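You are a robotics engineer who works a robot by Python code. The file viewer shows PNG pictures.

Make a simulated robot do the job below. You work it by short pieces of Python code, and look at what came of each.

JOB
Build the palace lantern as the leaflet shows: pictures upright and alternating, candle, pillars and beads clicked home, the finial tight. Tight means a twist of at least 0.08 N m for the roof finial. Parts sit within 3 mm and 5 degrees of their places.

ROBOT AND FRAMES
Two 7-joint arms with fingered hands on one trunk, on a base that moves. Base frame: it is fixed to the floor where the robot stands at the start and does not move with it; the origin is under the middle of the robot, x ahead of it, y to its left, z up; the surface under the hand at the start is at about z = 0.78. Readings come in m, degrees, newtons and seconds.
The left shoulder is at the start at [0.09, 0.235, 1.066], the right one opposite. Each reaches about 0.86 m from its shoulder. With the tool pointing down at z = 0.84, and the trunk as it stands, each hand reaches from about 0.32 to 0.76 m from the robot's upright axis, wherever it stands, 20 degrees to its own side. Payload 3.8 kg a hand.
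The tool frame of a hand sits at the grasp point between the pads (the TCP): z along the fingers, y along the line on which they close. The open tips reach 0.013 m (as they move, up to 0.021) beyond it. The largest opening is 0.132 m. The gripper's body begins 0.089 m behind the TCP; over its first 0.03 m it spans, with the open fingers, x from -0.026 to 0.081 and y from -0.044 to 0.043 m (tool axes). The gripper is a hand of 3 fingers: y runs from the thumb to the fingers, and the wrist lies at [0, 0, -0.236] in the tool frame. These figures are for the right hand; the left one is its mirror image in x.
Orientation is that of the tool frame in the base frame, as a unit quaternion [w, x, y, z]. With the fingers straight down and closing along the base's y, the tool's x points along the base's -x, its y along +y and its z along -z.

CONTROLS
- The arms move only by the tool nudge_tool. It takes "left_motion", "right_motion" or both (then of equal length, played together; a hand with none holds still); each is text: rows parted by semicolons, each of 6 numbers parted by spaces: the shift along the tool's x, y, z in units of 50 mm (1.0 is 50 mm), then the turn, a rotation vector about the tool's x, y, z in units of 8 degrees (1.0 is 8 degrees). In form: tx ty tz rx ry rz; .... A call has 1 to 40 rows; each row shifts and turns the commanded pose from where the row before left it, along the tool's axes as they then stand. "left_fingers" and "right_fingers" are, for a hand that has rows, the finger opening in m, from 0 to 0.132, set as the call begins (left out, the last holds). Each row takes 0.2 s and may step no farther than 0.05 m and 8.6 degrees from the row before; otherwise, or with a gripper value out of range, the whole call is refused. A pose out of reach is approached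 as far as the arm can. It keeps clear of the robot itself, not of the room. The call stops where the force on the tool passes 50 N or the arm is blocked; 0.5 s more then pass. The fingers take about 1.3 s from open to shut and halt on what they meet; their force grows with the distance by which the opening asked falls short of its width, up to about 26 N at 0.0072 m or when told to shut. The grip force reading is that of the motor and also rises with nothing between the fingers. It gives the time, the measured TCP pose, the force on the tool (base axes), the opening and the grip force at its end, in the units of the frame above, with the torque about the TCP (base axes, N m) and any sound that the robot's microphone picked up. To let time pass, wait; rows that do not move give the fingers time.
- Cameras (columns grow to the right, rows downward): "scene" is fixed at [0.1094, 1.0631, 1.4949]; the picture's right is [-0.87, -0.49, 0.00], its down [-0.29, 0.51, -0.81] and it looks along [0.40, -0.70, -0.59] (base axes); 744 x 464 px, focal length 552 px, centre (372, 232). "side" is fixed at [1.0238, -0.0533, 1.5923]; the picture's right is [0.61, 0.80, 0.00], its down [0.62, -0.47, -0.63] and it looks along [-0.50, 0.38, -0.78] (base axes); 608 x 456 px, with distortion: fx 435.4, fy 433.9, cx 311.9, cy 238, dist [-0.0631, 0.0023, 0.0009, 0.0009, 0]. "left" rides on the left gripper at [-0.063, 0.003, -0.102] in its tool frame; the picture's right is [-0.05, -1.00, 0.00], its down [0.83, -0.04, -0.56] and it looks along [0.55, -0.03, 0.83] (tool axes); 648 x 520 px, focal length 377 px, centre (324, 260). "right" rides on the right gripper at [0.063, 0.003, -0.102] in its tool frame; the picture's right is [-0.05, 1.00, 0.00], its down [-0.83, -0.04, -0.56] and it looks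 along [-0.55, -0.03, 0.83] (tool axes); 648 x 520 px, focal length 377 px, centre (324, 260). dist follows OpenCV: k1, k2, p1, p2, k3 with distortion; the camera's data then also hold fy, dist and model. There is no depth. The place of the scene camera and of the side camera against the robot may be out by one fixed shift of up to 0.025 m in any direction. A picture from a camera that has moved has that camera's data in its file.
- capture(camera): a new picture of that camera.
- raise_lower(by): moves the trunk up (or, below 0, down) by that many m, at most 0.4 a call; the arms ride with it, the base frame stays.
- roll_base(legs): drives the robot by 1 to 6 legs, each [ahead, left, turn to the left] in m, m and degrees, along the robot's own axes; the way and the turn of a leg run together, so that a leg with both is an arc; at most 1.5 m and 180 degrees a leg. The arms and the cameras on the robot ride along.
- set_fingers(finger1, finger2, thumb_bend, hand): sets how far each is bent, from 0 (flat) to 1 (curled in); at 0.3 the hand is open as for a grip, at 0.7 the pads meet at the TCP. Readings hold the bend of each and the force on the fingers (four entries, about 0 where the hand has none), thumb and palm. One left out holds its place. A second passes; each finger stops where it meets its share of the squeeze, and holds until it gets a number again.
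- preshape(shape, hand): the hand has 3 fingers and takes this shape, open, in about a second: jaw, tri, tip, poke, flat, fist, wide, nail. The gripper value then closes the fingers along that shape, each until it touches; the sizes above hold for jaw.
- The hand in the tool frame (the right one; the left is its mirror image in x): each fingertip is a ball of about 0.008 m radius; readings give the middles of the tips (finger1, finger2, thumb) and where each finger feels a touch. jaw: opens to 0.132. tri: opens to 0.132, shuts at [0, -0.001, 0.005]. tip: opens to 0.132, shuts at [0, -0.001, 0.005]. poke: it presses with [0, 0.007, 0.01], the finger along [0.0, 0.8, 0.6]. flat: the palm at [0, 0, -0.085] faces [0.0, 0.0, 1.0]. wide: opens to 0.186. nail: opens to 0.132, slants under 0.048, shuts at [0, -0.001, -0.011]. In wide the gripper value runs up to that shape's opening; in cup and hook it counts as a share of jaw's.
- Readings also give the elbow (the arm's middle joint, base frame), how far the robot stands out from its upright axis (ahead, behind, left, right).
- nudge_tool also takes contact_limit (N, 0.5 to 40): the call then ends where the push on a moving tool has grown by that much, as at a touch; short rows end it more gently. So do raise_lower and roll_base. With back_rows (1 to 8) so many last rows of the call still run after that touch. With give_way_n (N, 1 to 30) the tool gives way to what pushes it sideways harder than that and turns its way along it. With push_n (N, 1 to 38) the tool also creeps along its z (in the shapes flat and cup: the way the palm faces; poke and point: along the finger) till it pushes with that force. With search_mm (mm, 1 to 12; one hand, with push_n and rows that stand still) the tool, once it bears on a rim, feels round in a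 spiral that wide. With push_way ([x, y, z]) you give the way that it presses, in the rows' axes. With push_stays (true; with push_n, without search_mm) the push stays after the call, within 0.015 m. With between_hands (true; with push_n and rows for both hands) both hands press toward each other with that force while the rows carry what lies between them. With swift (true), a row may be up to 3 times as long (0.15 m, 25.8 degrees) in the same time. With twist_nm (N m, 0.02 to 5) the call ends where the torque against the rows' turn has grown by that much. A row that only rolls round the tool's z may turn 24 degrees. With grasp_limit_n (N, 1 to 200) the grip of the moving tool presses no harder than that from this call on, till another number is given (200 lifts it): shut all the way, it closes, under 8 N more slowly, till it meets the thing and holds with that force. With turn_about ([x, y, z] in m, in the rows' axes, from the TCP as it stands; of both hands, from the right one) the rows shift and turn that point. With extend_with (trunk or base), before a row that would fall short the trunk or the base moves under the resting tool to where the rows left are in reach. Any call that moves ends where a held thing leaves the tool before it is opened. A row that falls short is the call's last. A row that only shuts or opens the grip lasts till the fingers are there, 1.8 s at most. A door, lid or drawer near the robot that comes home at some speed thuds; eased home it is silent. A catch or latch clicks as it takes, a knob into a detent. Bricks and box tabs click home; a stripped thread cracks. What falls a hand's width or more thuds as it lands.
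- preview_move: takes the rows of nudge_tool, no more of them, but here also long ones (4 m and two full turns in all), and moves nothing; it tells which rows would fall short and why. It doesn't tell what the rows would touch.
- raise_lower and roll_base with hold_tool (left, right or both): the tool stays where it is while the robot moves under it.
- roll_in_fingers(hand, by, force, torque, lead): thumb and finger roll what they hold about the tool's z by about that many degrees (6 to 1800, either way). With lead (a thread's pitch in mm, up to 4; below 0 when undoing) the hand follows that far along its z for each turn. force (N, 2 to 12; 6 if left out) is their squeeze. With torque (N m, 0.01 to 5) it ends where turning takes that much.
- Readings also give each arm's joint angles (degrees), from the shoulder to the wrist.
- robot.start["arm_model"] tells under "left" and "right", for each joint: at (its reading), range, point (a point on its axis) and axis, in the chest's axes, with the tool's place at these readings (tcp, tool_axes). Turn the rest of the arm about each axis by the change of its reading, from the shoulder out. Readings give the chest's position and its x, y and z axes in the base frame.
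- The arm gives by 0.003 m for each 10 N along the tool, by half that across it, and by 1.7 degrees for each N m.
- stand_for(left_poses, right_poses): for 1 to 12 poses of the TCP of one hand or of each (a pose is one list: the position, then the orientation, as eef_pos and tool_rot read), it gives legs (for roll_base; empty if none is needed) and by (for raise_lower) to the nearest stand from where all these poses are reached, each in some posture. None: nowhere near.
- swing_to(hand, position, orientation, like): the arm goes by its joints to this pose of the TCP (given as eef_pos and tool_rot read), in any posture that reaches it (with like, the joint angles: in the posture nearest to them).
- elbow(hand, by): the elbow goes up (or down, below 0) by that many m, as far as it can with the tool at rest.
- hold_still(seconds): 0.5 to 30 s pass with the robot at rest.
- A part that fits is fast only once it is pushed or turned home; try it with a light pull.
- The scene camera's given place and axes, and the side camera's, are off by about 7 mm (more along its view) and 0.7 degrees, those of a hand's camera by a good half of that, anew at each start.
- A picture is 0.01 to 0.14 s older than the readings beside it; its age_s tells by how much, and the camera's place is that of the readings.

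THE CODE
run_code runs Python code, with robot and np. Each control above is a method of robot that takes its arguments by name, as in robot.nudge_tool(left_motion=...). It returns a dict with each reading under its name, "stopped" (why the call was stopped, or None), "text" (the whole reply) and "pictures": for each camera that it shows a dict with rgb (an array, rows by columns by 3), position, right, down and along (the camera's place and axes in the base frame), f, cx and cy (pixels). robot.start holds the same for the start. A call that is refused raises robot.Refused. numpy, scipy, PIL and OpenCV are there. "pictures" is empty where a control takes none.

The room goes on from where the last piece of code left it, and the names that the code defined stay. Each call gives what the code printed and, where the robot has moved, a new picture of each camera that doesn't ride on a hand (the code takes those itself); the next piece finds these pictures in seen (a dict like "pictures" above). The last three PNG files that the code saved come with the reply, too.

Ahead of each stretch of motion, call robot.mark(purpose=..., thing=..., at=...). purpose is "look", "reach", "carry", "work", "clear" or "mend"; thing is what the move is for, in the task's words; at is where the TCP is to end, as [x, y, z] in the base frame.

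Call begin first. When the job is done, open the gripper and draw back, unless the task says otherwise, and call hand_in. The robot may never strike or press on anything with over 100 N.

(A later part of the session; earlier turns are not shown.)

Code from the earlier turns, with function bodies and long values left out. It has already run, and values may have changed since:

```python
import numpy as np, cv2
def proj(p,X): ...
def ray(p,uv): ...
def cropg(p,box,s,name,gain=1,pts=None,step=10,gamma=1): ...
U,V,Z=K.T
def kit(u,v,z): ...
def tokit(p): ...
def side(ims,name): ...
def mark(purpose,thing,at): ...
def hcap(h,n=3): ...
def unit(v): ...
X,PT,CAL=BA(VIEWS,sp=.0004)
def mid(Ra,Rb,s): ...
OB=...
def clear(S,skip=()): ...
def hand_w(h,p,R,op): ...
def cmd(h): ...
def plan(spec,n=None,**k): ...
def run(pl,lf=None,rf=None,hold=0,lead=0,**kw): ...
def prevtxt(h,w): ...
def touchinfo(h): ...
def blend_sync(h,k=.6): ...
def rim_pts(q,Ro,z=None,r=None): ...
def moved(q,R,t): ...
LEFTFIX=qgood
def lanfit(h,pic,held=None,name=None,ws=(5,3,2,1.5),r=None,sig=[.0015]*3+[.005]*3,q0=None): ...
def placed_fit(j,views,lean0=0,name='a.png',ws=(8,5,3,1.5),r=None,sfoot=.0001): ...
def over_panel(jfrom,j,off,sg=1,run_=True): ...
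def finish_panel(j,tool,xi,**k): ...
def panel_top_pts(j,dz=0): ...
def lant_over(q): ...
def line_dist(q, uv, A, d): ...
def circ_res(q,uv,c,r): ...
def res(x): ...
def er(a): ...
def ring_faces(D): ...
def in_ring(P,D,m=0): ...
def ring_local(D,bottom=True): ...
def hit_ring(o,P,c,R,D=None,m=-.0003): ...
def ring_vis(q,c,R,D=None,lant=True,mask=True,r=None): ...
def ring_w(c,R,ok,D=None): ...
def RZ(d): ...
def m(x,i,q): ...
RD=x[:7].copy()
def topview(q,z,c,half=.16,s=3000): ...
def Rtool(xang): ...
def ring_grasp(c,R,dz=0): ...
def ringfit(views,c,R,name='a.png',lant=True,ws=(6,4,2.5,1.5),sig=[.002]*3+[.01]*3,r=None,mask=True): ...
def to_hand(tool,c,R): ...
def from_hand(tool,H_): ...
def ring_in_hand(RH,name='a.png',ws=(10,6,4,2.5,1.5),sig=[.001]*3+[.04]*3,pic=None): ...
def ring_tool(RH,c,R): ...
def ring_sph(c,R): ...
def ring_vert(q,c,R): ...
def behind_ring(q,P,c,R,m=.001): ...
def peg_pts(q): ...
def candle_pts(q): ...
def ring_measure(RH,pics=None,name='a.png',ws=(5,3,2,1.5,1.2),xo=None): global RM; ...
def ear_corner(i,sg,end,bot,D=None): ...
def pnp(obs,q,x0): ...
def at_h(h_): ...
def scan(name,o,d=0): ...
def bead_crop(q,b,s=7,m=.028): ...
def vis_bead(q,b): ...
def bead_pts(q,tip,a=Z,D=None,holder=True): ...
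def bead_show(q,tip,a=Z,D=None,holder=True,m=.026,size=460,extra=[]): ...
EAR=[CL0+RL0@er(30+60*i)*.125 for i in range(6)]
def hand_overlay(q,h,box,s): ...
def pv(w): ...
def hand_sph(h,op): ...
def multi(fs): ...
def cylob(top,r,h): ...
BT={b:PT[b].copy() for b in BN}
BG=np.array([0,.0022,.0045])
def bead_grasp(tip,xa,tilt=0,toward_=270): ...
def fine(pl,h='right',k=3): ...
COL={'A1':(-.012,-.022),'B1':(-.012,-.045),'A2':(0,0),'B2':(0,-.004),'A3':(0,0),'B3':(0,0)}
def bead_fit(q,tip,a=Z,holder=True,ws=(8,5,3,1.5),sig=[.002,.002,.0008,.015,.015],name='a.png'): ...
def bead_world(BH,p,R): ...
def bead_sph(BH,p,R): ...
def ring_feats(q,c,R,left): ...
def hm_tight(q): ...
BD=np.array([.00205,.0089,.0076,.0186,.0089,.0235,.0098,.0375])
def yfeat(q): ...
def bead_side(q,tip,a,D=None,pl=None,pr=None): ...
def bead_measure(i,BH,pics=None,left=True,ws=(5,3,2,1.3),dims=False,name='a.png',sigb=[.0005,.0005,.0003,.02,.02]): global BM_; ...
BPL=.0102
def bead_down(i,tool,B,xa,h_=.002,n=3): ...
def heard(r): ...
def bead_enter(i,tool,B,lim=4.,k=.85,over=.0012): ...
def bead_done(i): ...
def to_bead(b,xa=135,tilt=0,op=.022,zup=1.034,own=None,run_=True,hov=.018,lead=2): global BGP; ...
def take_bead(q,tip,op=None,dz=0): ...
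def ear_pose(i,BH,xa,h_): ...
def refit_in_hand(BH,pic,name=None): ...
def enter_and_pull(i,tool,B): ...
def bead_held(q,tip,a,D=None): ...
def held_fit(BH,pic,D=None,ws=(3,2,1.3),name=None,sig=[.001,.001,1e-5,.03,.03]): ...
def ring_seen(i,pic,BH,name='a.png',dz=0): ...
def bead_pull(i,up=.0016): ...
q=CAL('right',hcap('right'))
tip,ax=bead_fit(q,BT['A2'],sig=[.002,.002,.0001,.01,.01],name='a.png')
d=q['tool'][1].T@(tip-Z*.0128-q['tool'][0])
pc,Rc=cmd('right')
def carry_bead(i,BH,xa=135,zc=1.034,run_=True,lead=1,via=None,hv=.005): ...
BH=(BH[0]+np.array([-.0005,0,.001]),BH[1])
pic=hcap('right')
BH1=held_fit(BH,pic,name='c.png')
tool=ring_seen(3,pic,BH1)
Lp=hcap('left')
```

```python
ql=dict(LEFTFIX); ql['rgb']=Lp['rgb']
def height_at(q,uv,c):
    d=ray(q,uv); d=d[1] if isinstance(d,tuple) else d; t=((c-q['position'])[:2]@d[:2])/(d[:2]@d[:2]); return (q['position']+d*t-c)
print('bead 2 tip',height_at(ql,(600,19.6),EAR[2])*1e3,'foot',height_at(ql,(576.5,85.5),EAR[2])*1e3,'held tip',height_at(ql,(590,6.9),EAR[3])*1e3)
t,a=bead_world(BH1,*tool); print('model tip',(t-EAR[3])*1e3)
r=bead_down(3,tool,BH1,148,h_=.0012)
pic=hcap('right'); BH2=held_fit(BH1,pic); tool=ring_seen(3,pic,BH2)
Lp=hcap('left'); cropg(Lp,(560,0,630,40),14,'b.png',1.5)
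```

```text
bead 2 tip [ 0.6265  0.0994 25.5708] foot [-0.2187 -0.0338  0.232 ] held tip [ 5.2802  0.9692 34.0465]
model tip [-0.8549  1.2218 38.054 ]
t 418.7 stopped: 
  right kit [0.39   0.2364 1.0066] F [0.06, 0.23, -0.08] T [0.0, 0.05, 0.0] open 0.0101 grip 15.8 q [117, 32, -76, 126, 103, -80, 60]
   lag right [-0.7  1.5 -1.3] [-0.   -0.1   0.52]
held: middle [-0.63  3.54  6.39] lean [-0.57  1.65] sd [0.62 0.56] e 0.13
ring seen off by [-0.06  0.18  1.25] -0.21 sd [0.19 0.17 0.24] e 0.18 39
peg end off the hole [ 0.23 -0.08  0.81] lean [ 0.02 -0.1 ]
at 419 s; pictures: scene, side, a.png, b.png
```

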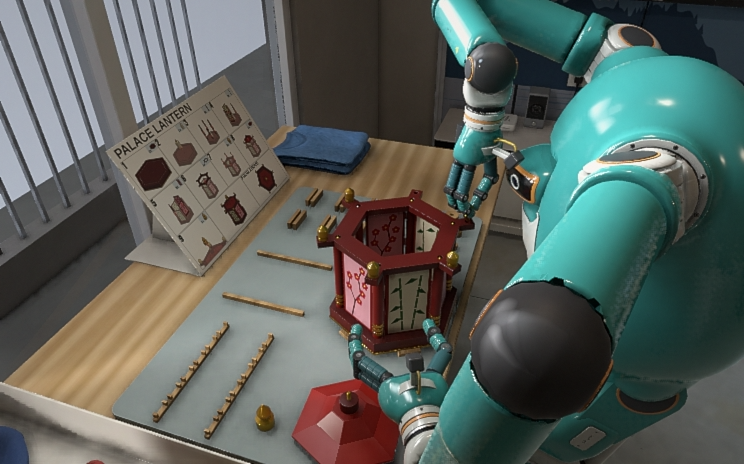

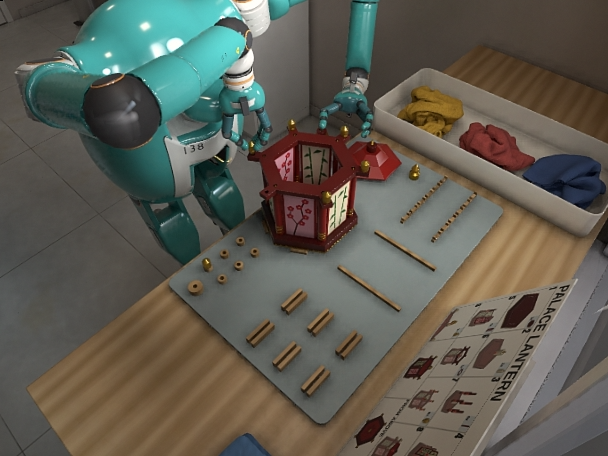

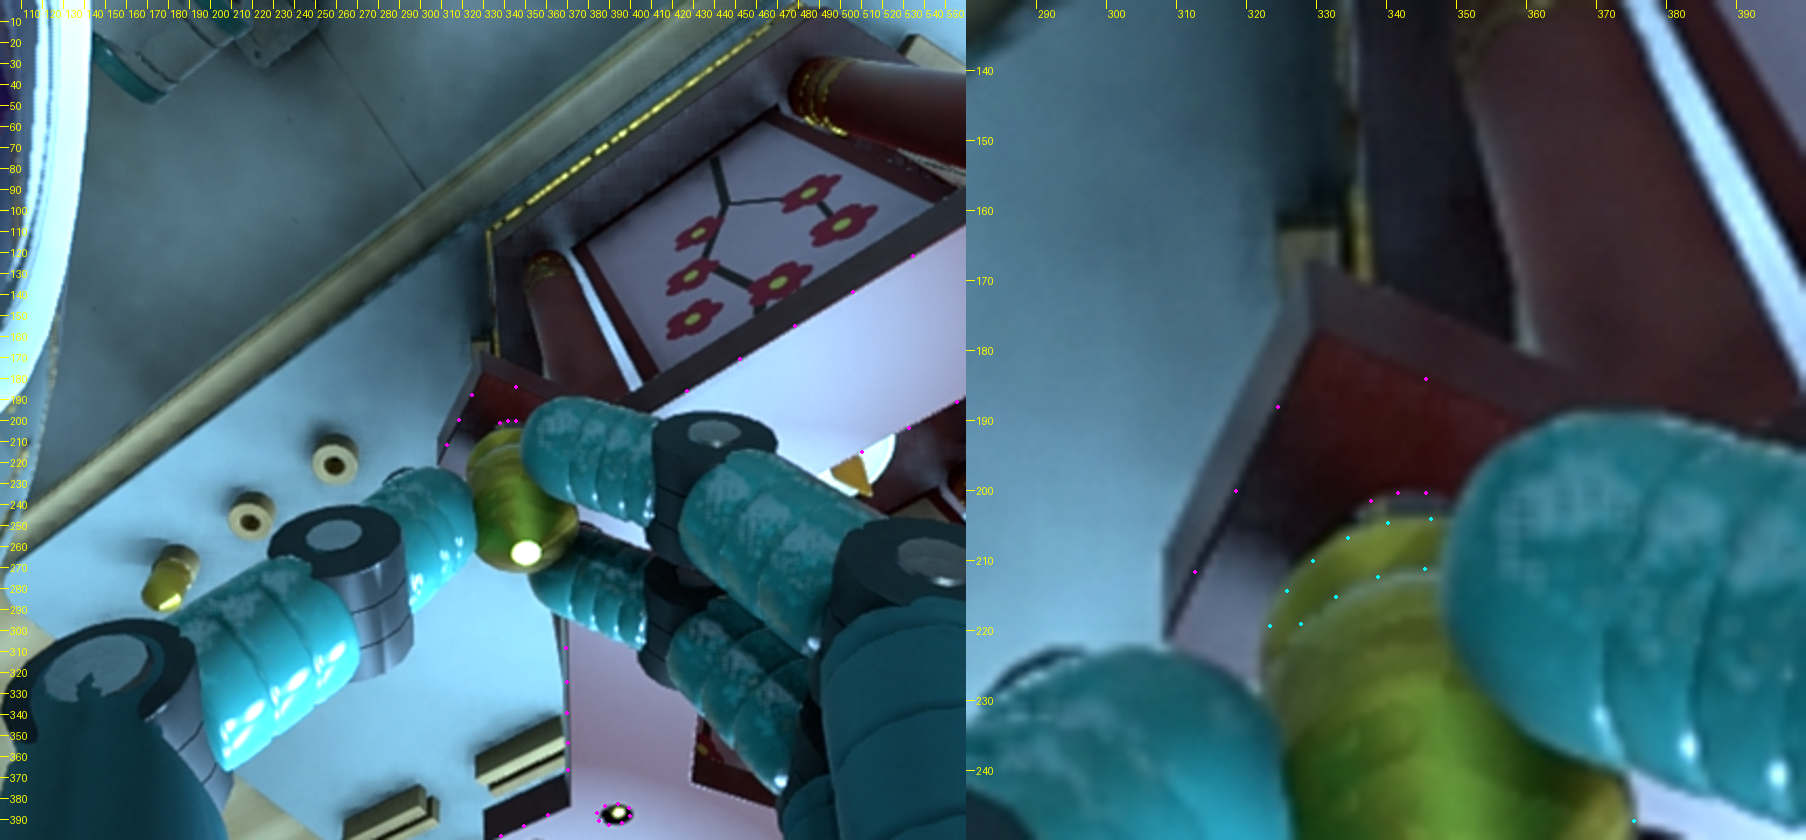

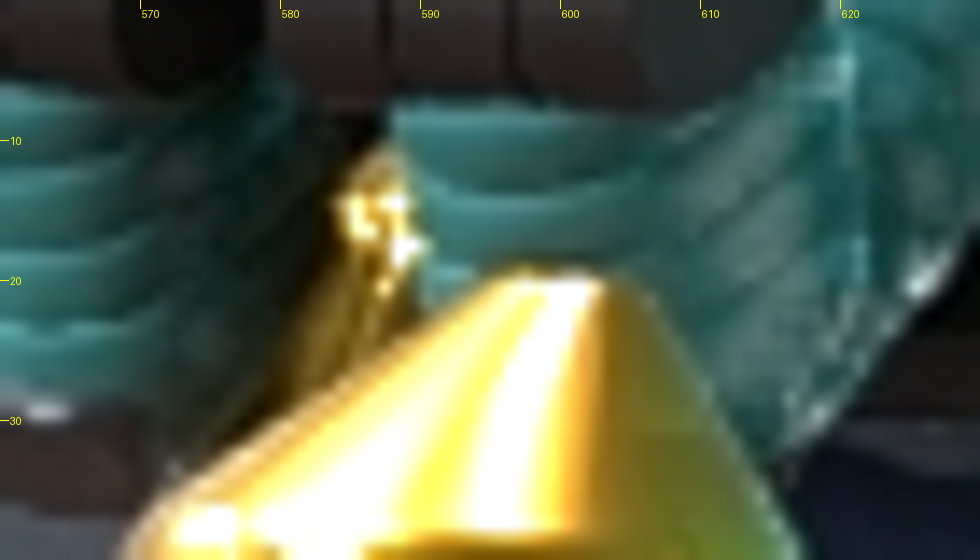

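```python
def enter_and_pull(i,tool,B,**k):
    r=bead_enter(i,tool,B,**k); touchinfo('right')
    if heard(r):
        F=r['right_contact_force'][2]; up=.0019+(0 if r['stopped'] else max(F,0)*.0005); print('pull by',up); return bead_pull(i,up)
    Lp=hcap('left'); cropg(Lp,(185,0,645,120),4,'a.png',2); cropg(hcap('right'),(250,130,450,330),4,'b.png',1.6); return r
def bead_pull(i,up=.0016):
    L0_=hcap('left'); R0_=hcap('right'); blend_sync('right',.5); pc,Rc=cmd('right')
    r=run({'right':[(pc+Z*up*s,Rc) for s in (.5,1)]},hold=2); L1_=hcap('left'); R1_=hcap('right'); print(heard(r))
    ql=dict(LEFTFIX); u0=proj(ql,(EAR[i]+Z*.002)[None])[0]; r_=.04*377/((EAR[i]-ql['position'])@ql['along']); bx=(int(u0[0]-r_),max(int(u0[1]-r_*.6),0),int(u0[0]+r_),int(u0[1]+r_*.6))
    side([cropg(p,bx,900/(2*r_),None,2) for p in (L0_,L1_)],'a.png'); side([cropg(p,(260,100,440,410),3.2,None,1.6) for p in (R0_,R1_)],'b.png')
    return r
r=enter_and_pull(3,tool,BH2,over=.002)
```

```text
t 421.3 stopped: stopped in row 9 (right hand): the force on the tool changed by as much as was asked; the commanded pose now l | heard: snap
  right kit [0.3897 0.2347 0.9956] F [-1.2, 0.4, 1.0] T [0.04, 0.01, 0.03] open 0.0101 grip 15.6 q [116, 31, -77, 126, 101, -80, 60]
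   lag right [-0.8 -0.2  0. ] [-0.04 -0.21  0.29]
commanded foot height -1.3 ['heard: snap']
right open 0.0101 forces [7.9, 8.4, 0.1, 0.0, 13.9, 0.0] 
 tips [[12.4, 11.4, 4.1], [-12.7, 12.1, 5.6], [-0.7, -12.0, 3.9]] 
 touch [[7.0, 8.5, 3.6], [-7.0, 9.4, 5.7], [-0.5, -5.6, 3.2]]
pull by 0.0019
t 422.1 stopped: 
  right kit [0.3899 0.2369 0.997 ] F [0.19, -0.07, -1.05] T [0.01, 0.0, 0.01] open 0.0101 grip 16.2 q [116, 31, -77, 126, 101, -80, 60]
   lag right [-0.2  2.1 -0.5] [ 0.01 -0.05  0.22]
[]
at 422 s; pictures: scene, side, a.png, b.png
```

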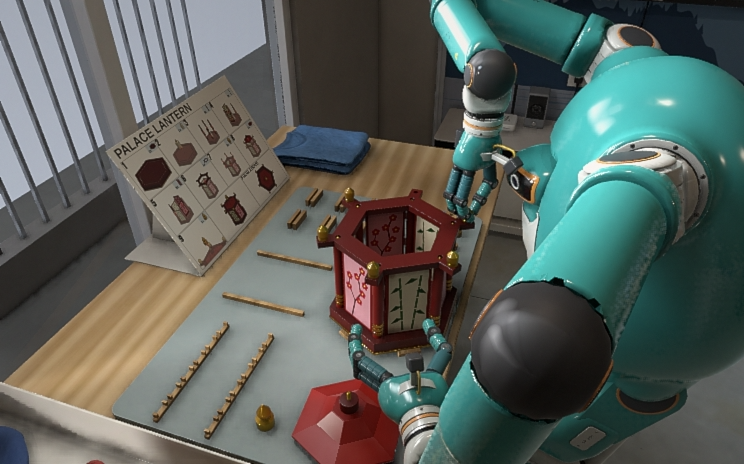

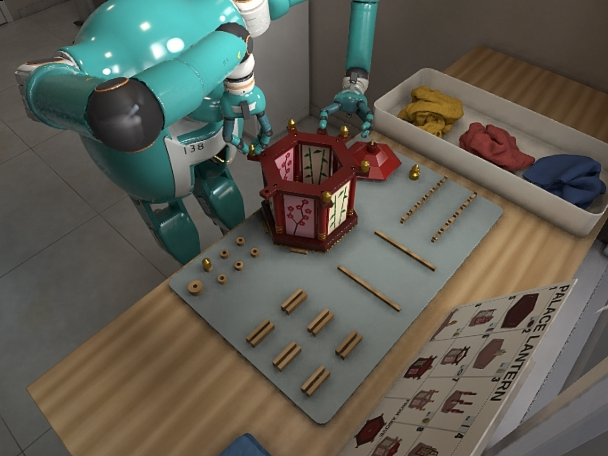

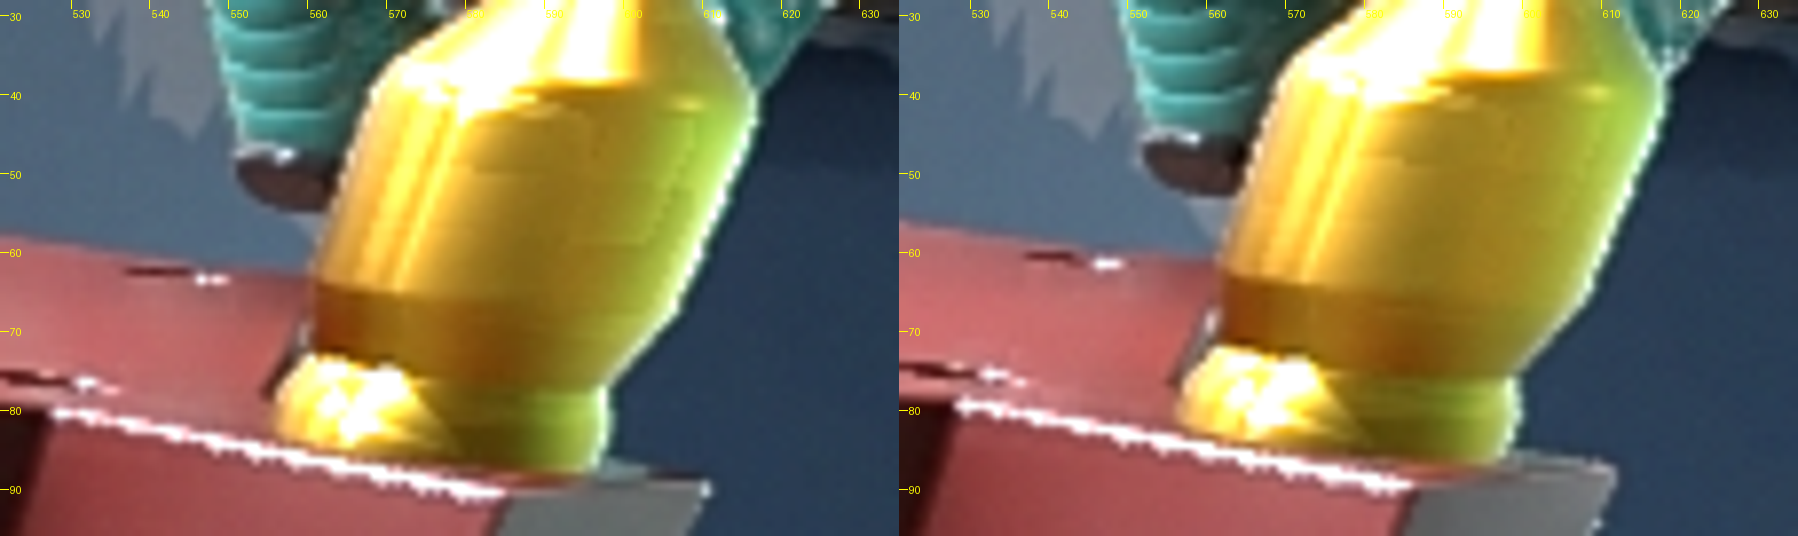

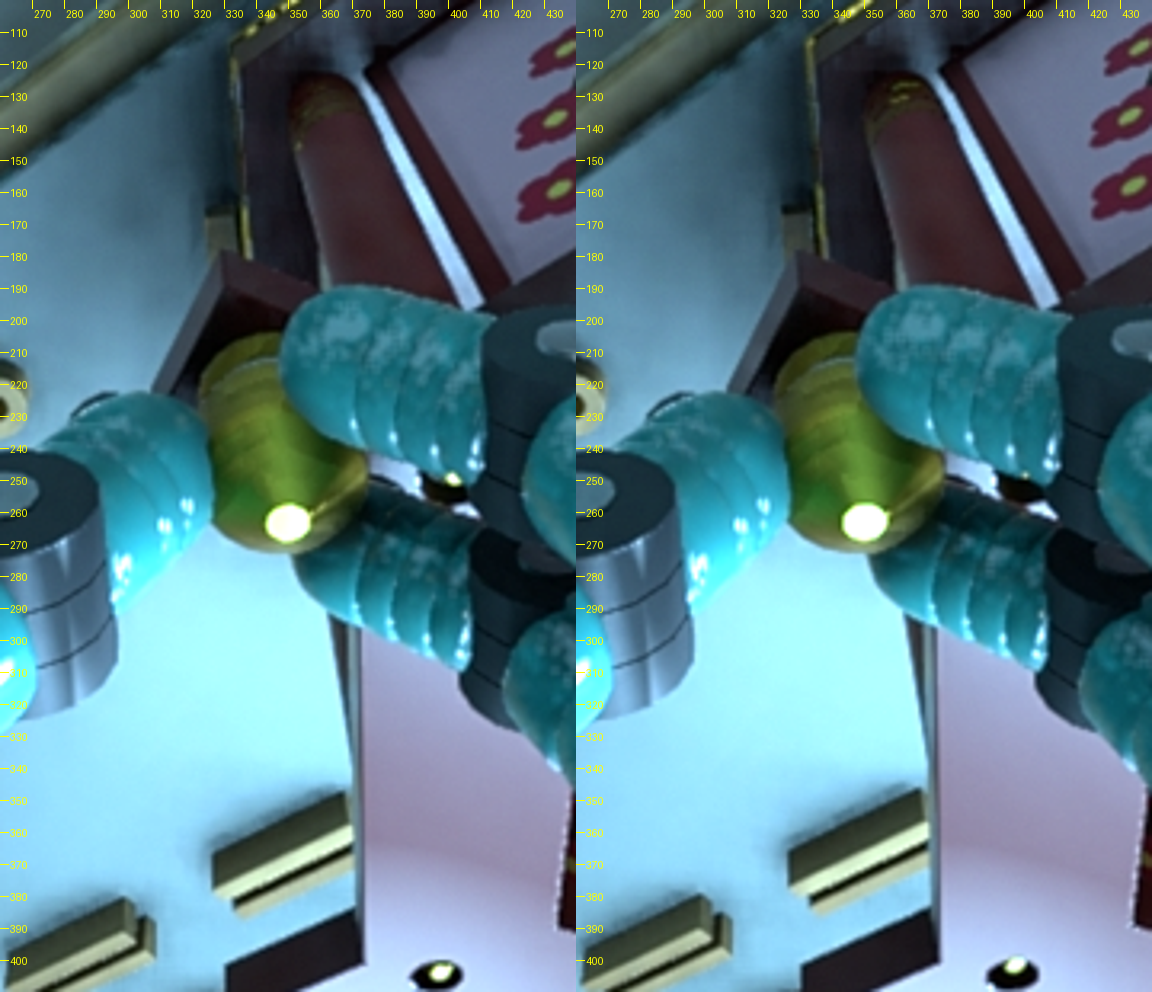

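```python
bead_done(3)
r=to_bead('A3',own=3,xa=140)
q=CAL('right',hcap('right')); tip,ax=bead_fit(q,BT['A3'],sig=[.002,.002,.0001,.01,.01],name='a.png')
d=q['tool'][1].T@(tip-Z*.0128-q['tool'][0]); assert np.linalg.norm(d[:2]-BG[:2])<.005
BH=take_bead(q,tip,dz=0)
if BH is not None: pl=carry_bead(4,BH,xa=140,zc=1.028,run_=False)
```

```text
12 every row is in reach least clearance (9, 'bead3') 1
t 426.1 stopped: 
  right kit [0.4332 0.0279 0.8395] F [-1.2, -0.6, 0.0] T [-0.04, -0.01, 0.0] open 0.0227 grip 0.1 q [83, 65, -88, 139, 72, -75, 44]
   lag right [-0.1 -0.7 -1. ] [-0.04 -0.36  0.02]
bead middle in hand [ 1.1   3.37 21.56] axis lean [0.95 0.31] sd [0.12 0.07 0.21] [0.32 0.34] e 0.17 47
t 427.2 stopped: 
  right kit [0.433  0.0299 0.8242] F [0.1, 0.6, -0.7] T [-0.02, 0.02, -0.03] open 0.0227 grip 0.1 q [81, 64, -89, 137, 69, -74, 44]
   lag right [-0.1 -0.5  0.8] [-0.1  -0.21  0.02]
bead middle in hand [-0.36  1.73  6.24] axis lean [ 0.5  -0.02] sd [0.11 0.08 0.17] [0.33 0.33] e 0.2 47
t 428.3 stopped: 
  right kit [0.4328 0.03   0.8245] F [0.24, 0.1, -0.04] T [-0.01, 0.01, 0.0] open 0.01 grip 11.1 q [81, 64, -89, 137, 69, -74, 44]
right open 0.01 forces [2.1, 3.3, 0.0, 0.0, 5.3, 0.0] 
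 tips [[11.9, 12.6, 5.1], [-11.7, 12.1, 5.5], [0.1, -13.6, 3.8]] 
 touch [[7.3, 7.9, 4.7], [-6.2, 7.7, 5.5], [-1.0, -6.9, 3.8]]
bead middle in hand [-0.42  1.84  6.54] axis lean [0.25 2.17] sd [0.12 0.17 0.17] [0.44 0.77] e 0.08 16
13 every row is in reach least clearance: bead (13, 'ring') hand (21, 'pil4')
[(148, 'base'), (150, 'base'), (150, 'ring'), (137, 'ring'), (132, 'ring'), (116, 'ring'), (86, 'ring'), (59, 'ring'), (33, 'ring'), (15, 'ring')] [(102, 'ring'), (102, 'ring'), (102, 'ring'), (94, 'ring'), (94, 'ring'), (103, 'ring'), (98, 'ring'), (79, 'ring'), (57, 'ring'), (40, 'ring'), (34, 'ring'), (28, 'pil4'), (22, 'pil4')]
at 428 s; pictures: scene, side, a.png, c.png
```

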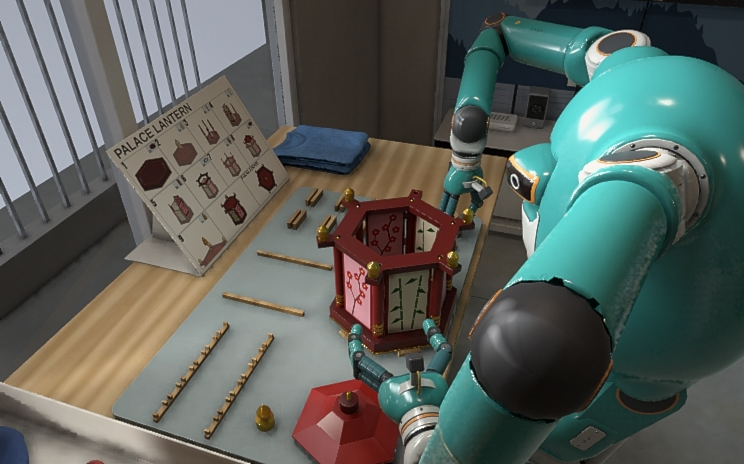

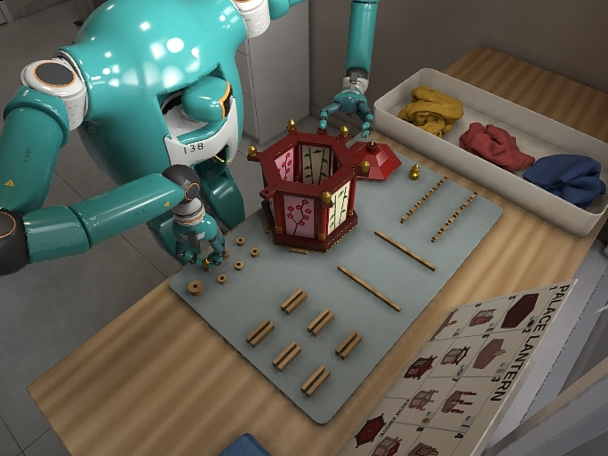

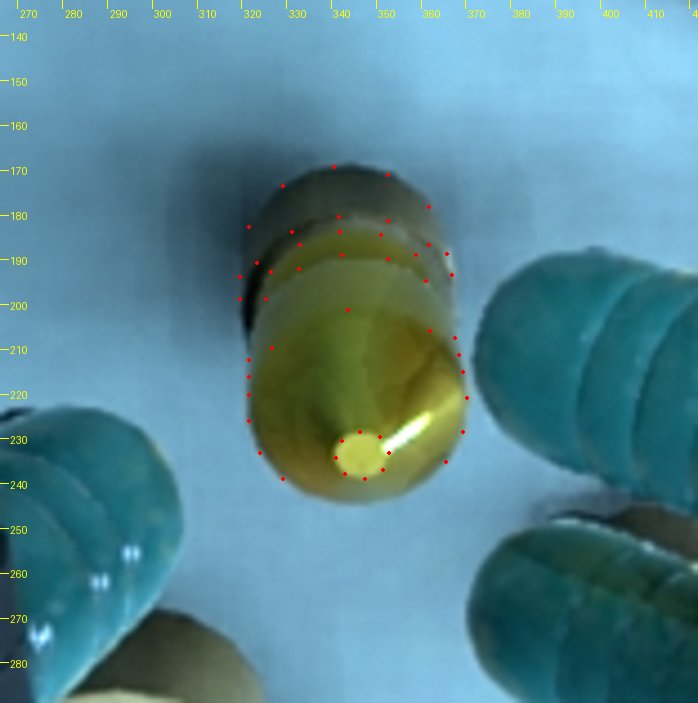

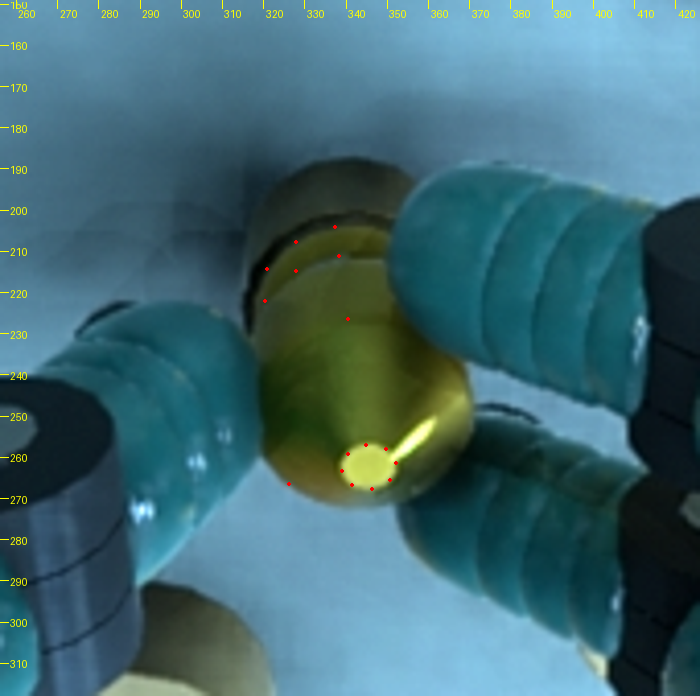

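```python
r=carry_bead(4,BH,xa=140,zc=1.03,lead=2); touchinfo('right')
pics={h:hcap(h) for h in ('right','left')}
BH1=held_fit(BH,pics['right']); t_=ring_seen(4,pics['right'],BH1,name='b.png')
RD[5]=RD[6]=.0044
tool,BH2=bead_measure(4,BH1,pics,sigb=[.0005,.0003,.001,.01,.01],ws=(3,2,1.3))
```

```text
13 every row is in reach least clearance: bead (14, 'ring') hand (21, 'pil4')
t 431.9 stopped: 
  right kit [0.4988 0.1748 1.0102] F [-0.15, -0.36, -0.31] T [-0.01, 0.02, 0.05] open 0.0086 grip 16.0 q [108, 46, -75, 117, 101, -85, 44]
   lag right [-0.1 -0.2  0.5] [-0.11  0.01  0.02]
right open 0.0086 forces [7.6, 8.1, 0.0, 0.0, 13.5, 0.0] 
 tips [[11.7, 12.2, 3.9], [-11.8, 11.1, 5.2], [0.2, -12.3, 3.6]] 
 touch [[6.3, 8.5, 6.0], [-6.8, 8.1, 4.8], [0.4, -6.1, 3.5]]
held: middle [-0.51  3.68  6.54] lean [-0.54  1.85] sd [0.45 0.47] e 0.08
ring seen off by [-0.16 -1.23  0.57] -0.28 sd [0.18 0.07 0.26] e 0.3 43
peg end off the hole [1.18 2.58 4.96] lean [ 0.41 -0.64]
ring seen off by [ 0.36 -1.54 -1.  ] [ 0.   -0.85 -0.02] e 0.14 33
peg end off the hole [0.86 3.05 5.8 ] lean [ 1.51 -1.02] | in hand [-0.5   3.7   6.75] [-0.96  1.77] e 0.16 [19, 19]
at 432 s; pictures: scene, side, b.png, a.png
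```

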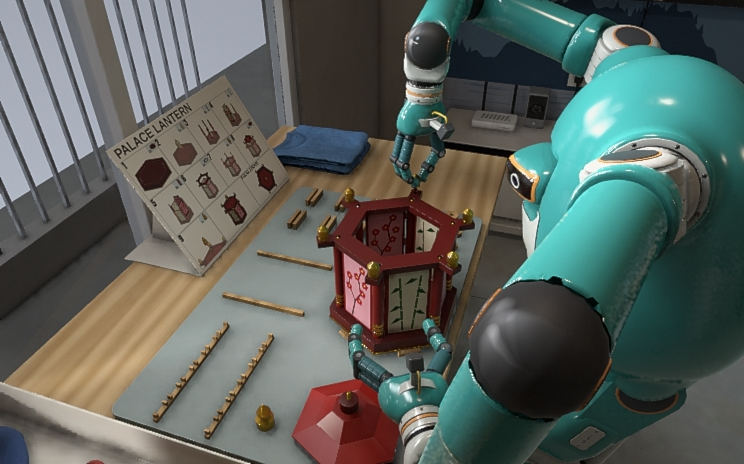

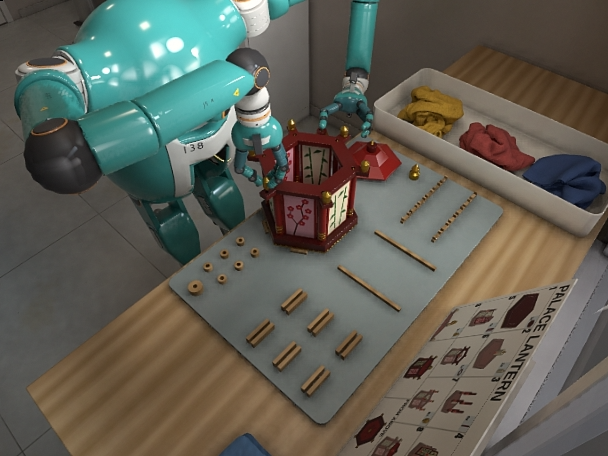

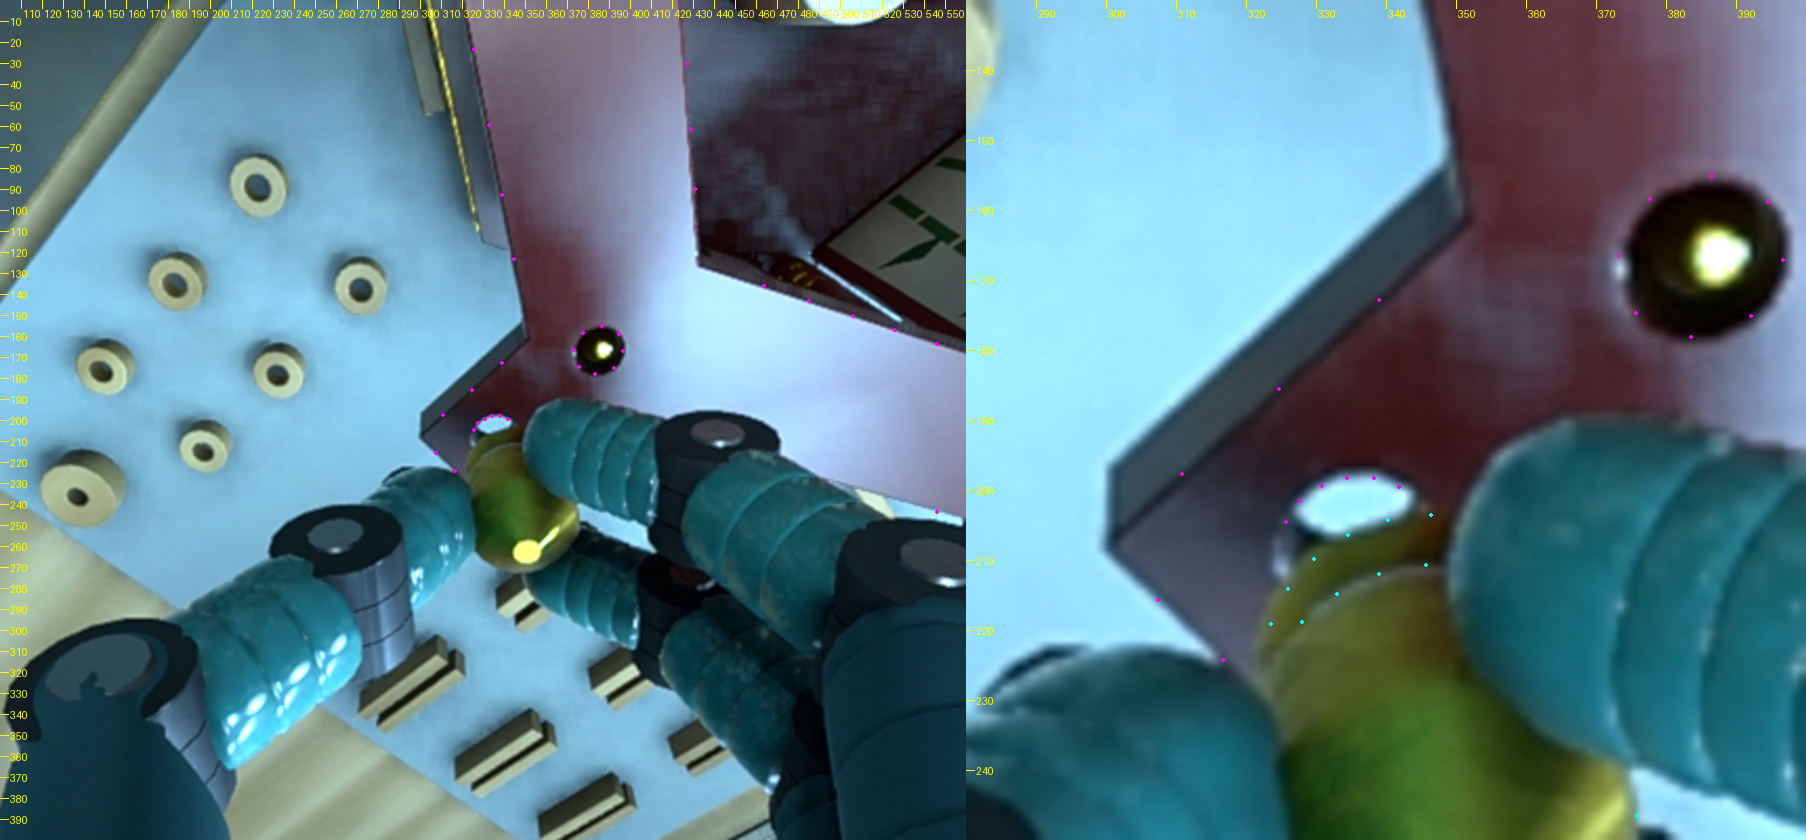

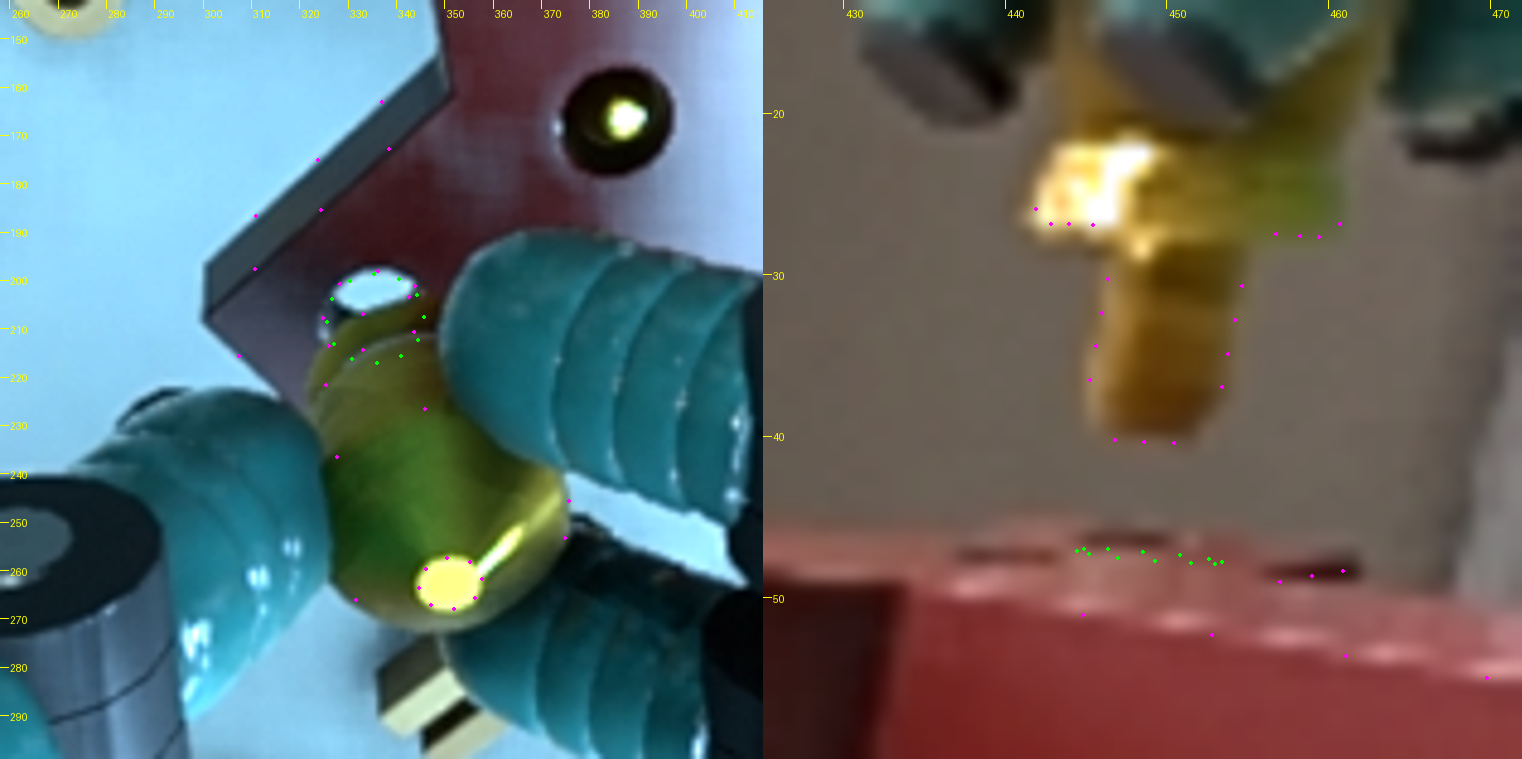

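```python
r=bead_down(4,t_,BH1,140,h_=.0017)
pic=hcap('right'); BH2=held_fit(BH1,pic); tool=ring_seen(4,pic,BH2)
Lp=hcap('left'); cropg(Lp,(425,10,475,60),14,'b.png',1.8)
```

```text
t 433.0 stopped: 
  right kit [0.4976 0.1733 1.0067] F [0.16, -0.32, 0.03] T [0.01, 0.01, 0.01] open 0.0086 grip 15.7 q [110, 46, -77, 118, 101, -84, 46]
   lag right [0.1 0.5 0.2] [-0.06 -0.05 -0.3 ]
held: middle [-0.56  3.27  6.54] lean [-0.28  3.68] sd [0.46 0.47] e 0.15
ring seen off by [ 0.6  -0.09  0.2 ] -0.16 sd [0.17 0.08 0.24] e 0.17 41
peg end off the hole [-1.12 -1.35  1.83] lean [0.93 1.51]
at 433 s; pictures: scene, side, a.png, b.png
```

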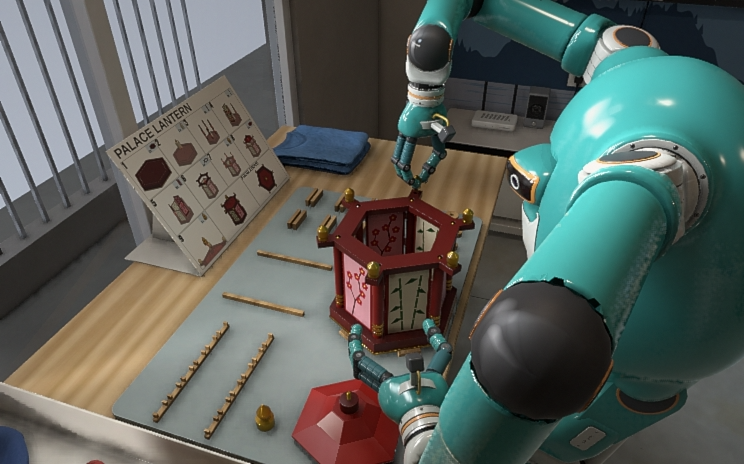

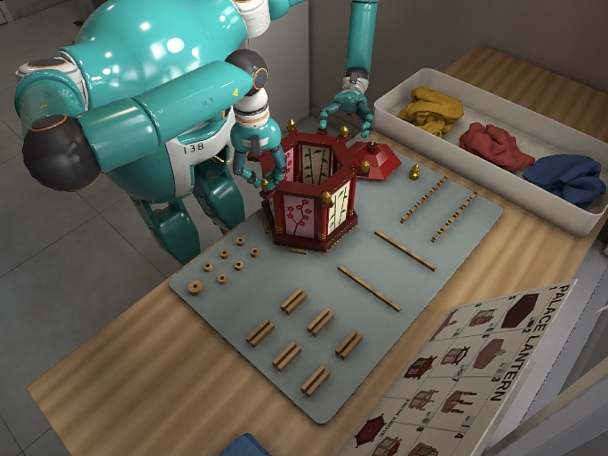

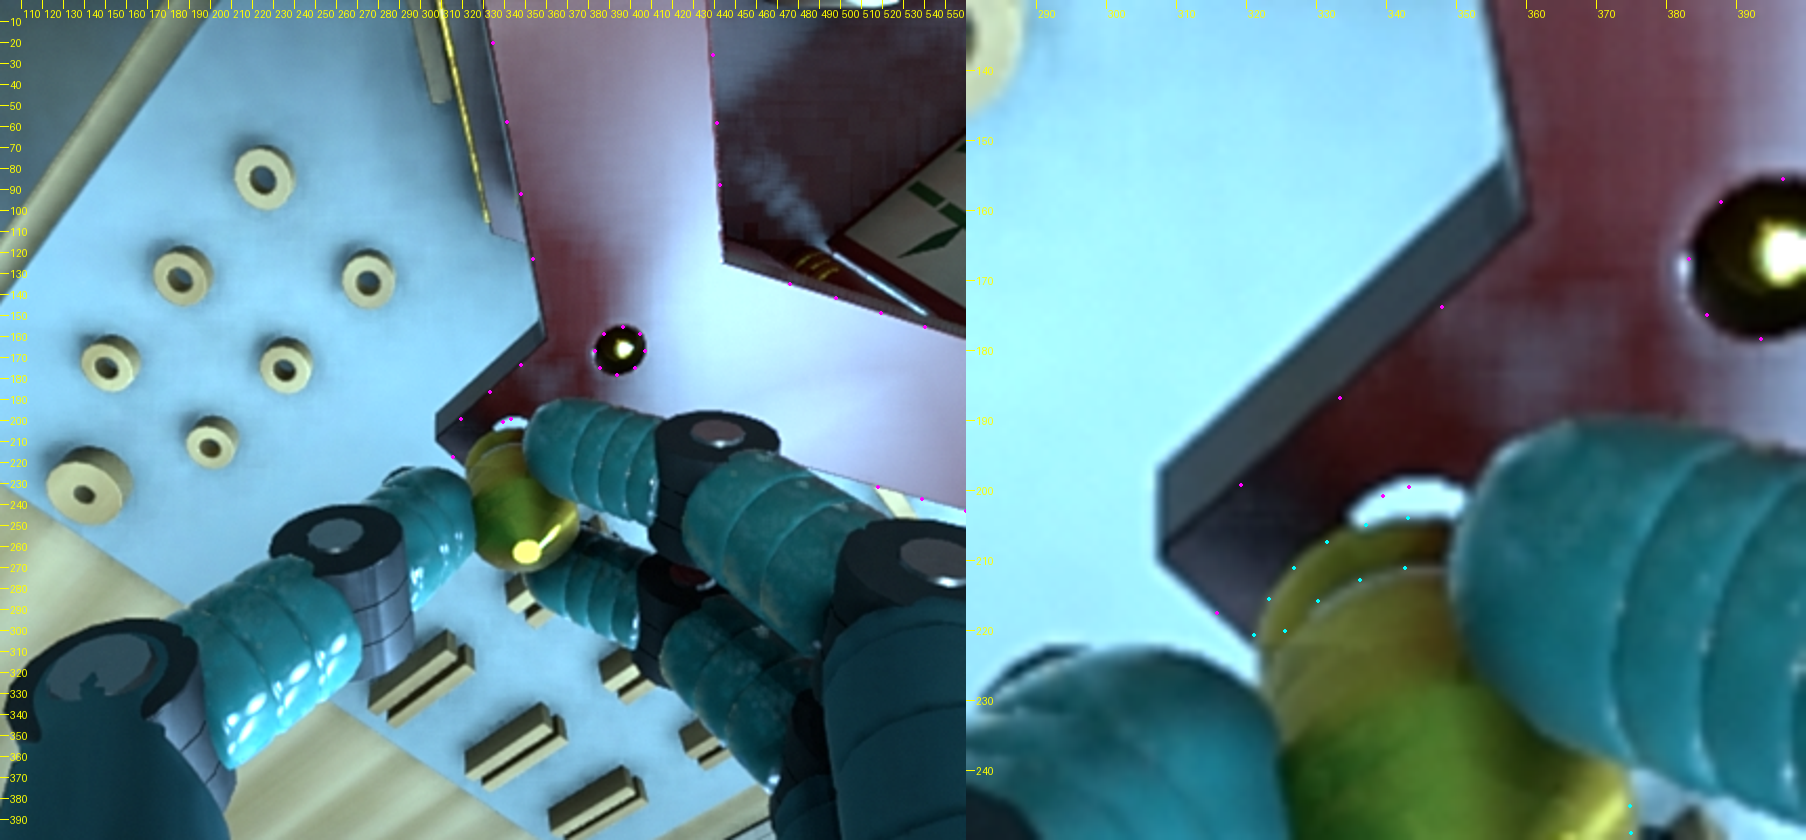

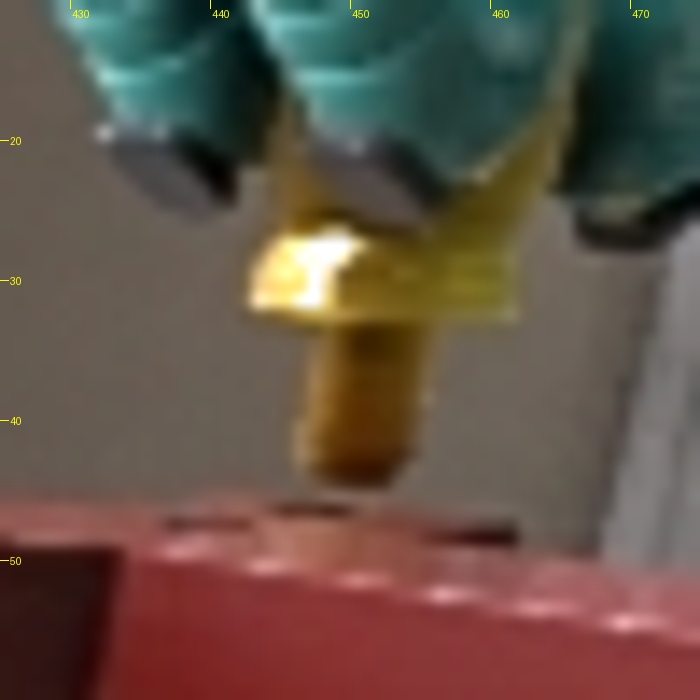

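```python
Bm=(BH1[0]*.7+BH2[0]*.3,unit(BH1[1]*.7+BH2[1]*.3)); t,a=bead_world(Bm,*tool); print((tokit(t-a*(BD[5]+BPL)-EAR[4])*1e3).round(2))
r=enter_and_pull(4,tool,Bm,over=.002)
```

```text
[-0.69 -0.69  1.83]
t 435.5 stopped: stopped in row 9 (right hand): the force on the tool changed by as much as was asked; the commanded pose now l | heard: snap
  right kit [0.4986 0.1718 0.9942] F [0.0, 0.9, -0.3] T [0.03, -0.03, 0.01] open 0.0085 grip 16.2 q [109, 46, -78, 118, 100, -83, 46]
   lag right [ 0.6 -1.6  0. ] [-0.06 -0.05 -0.3 ]
commanded foot height -0.2 ['heard: snap']
right open 0.0085 forces [7.8, 8.4, 0.1, 0.0, 13.5, 0.0] 
 tips [[11.7, 12.2, 3.9], [-11.8, 11.1, 5.2], [0.2, -12.3, 3.6]] 
 touch [[7.3, 7.5, 4.5], [-7.2, 7.6, 5.1], [-1.1, -6.0, 3.9]]
pull by 0.0019
t 436.4 stopped: 
  right kit [0.4985 0.1732 0.9961] F [0.53, 0.57, -0.83] T [0.03, -0.01, -0.03] open 0.0083 grip 16.0 q [109, 46, -78, 118, 100, -83, 46]
   lag right [0.1 0.5 0. ] [-0.05 -0.04 -0.23]
[]
at 436 s; pictures: scene, side, a.png, b.png
```

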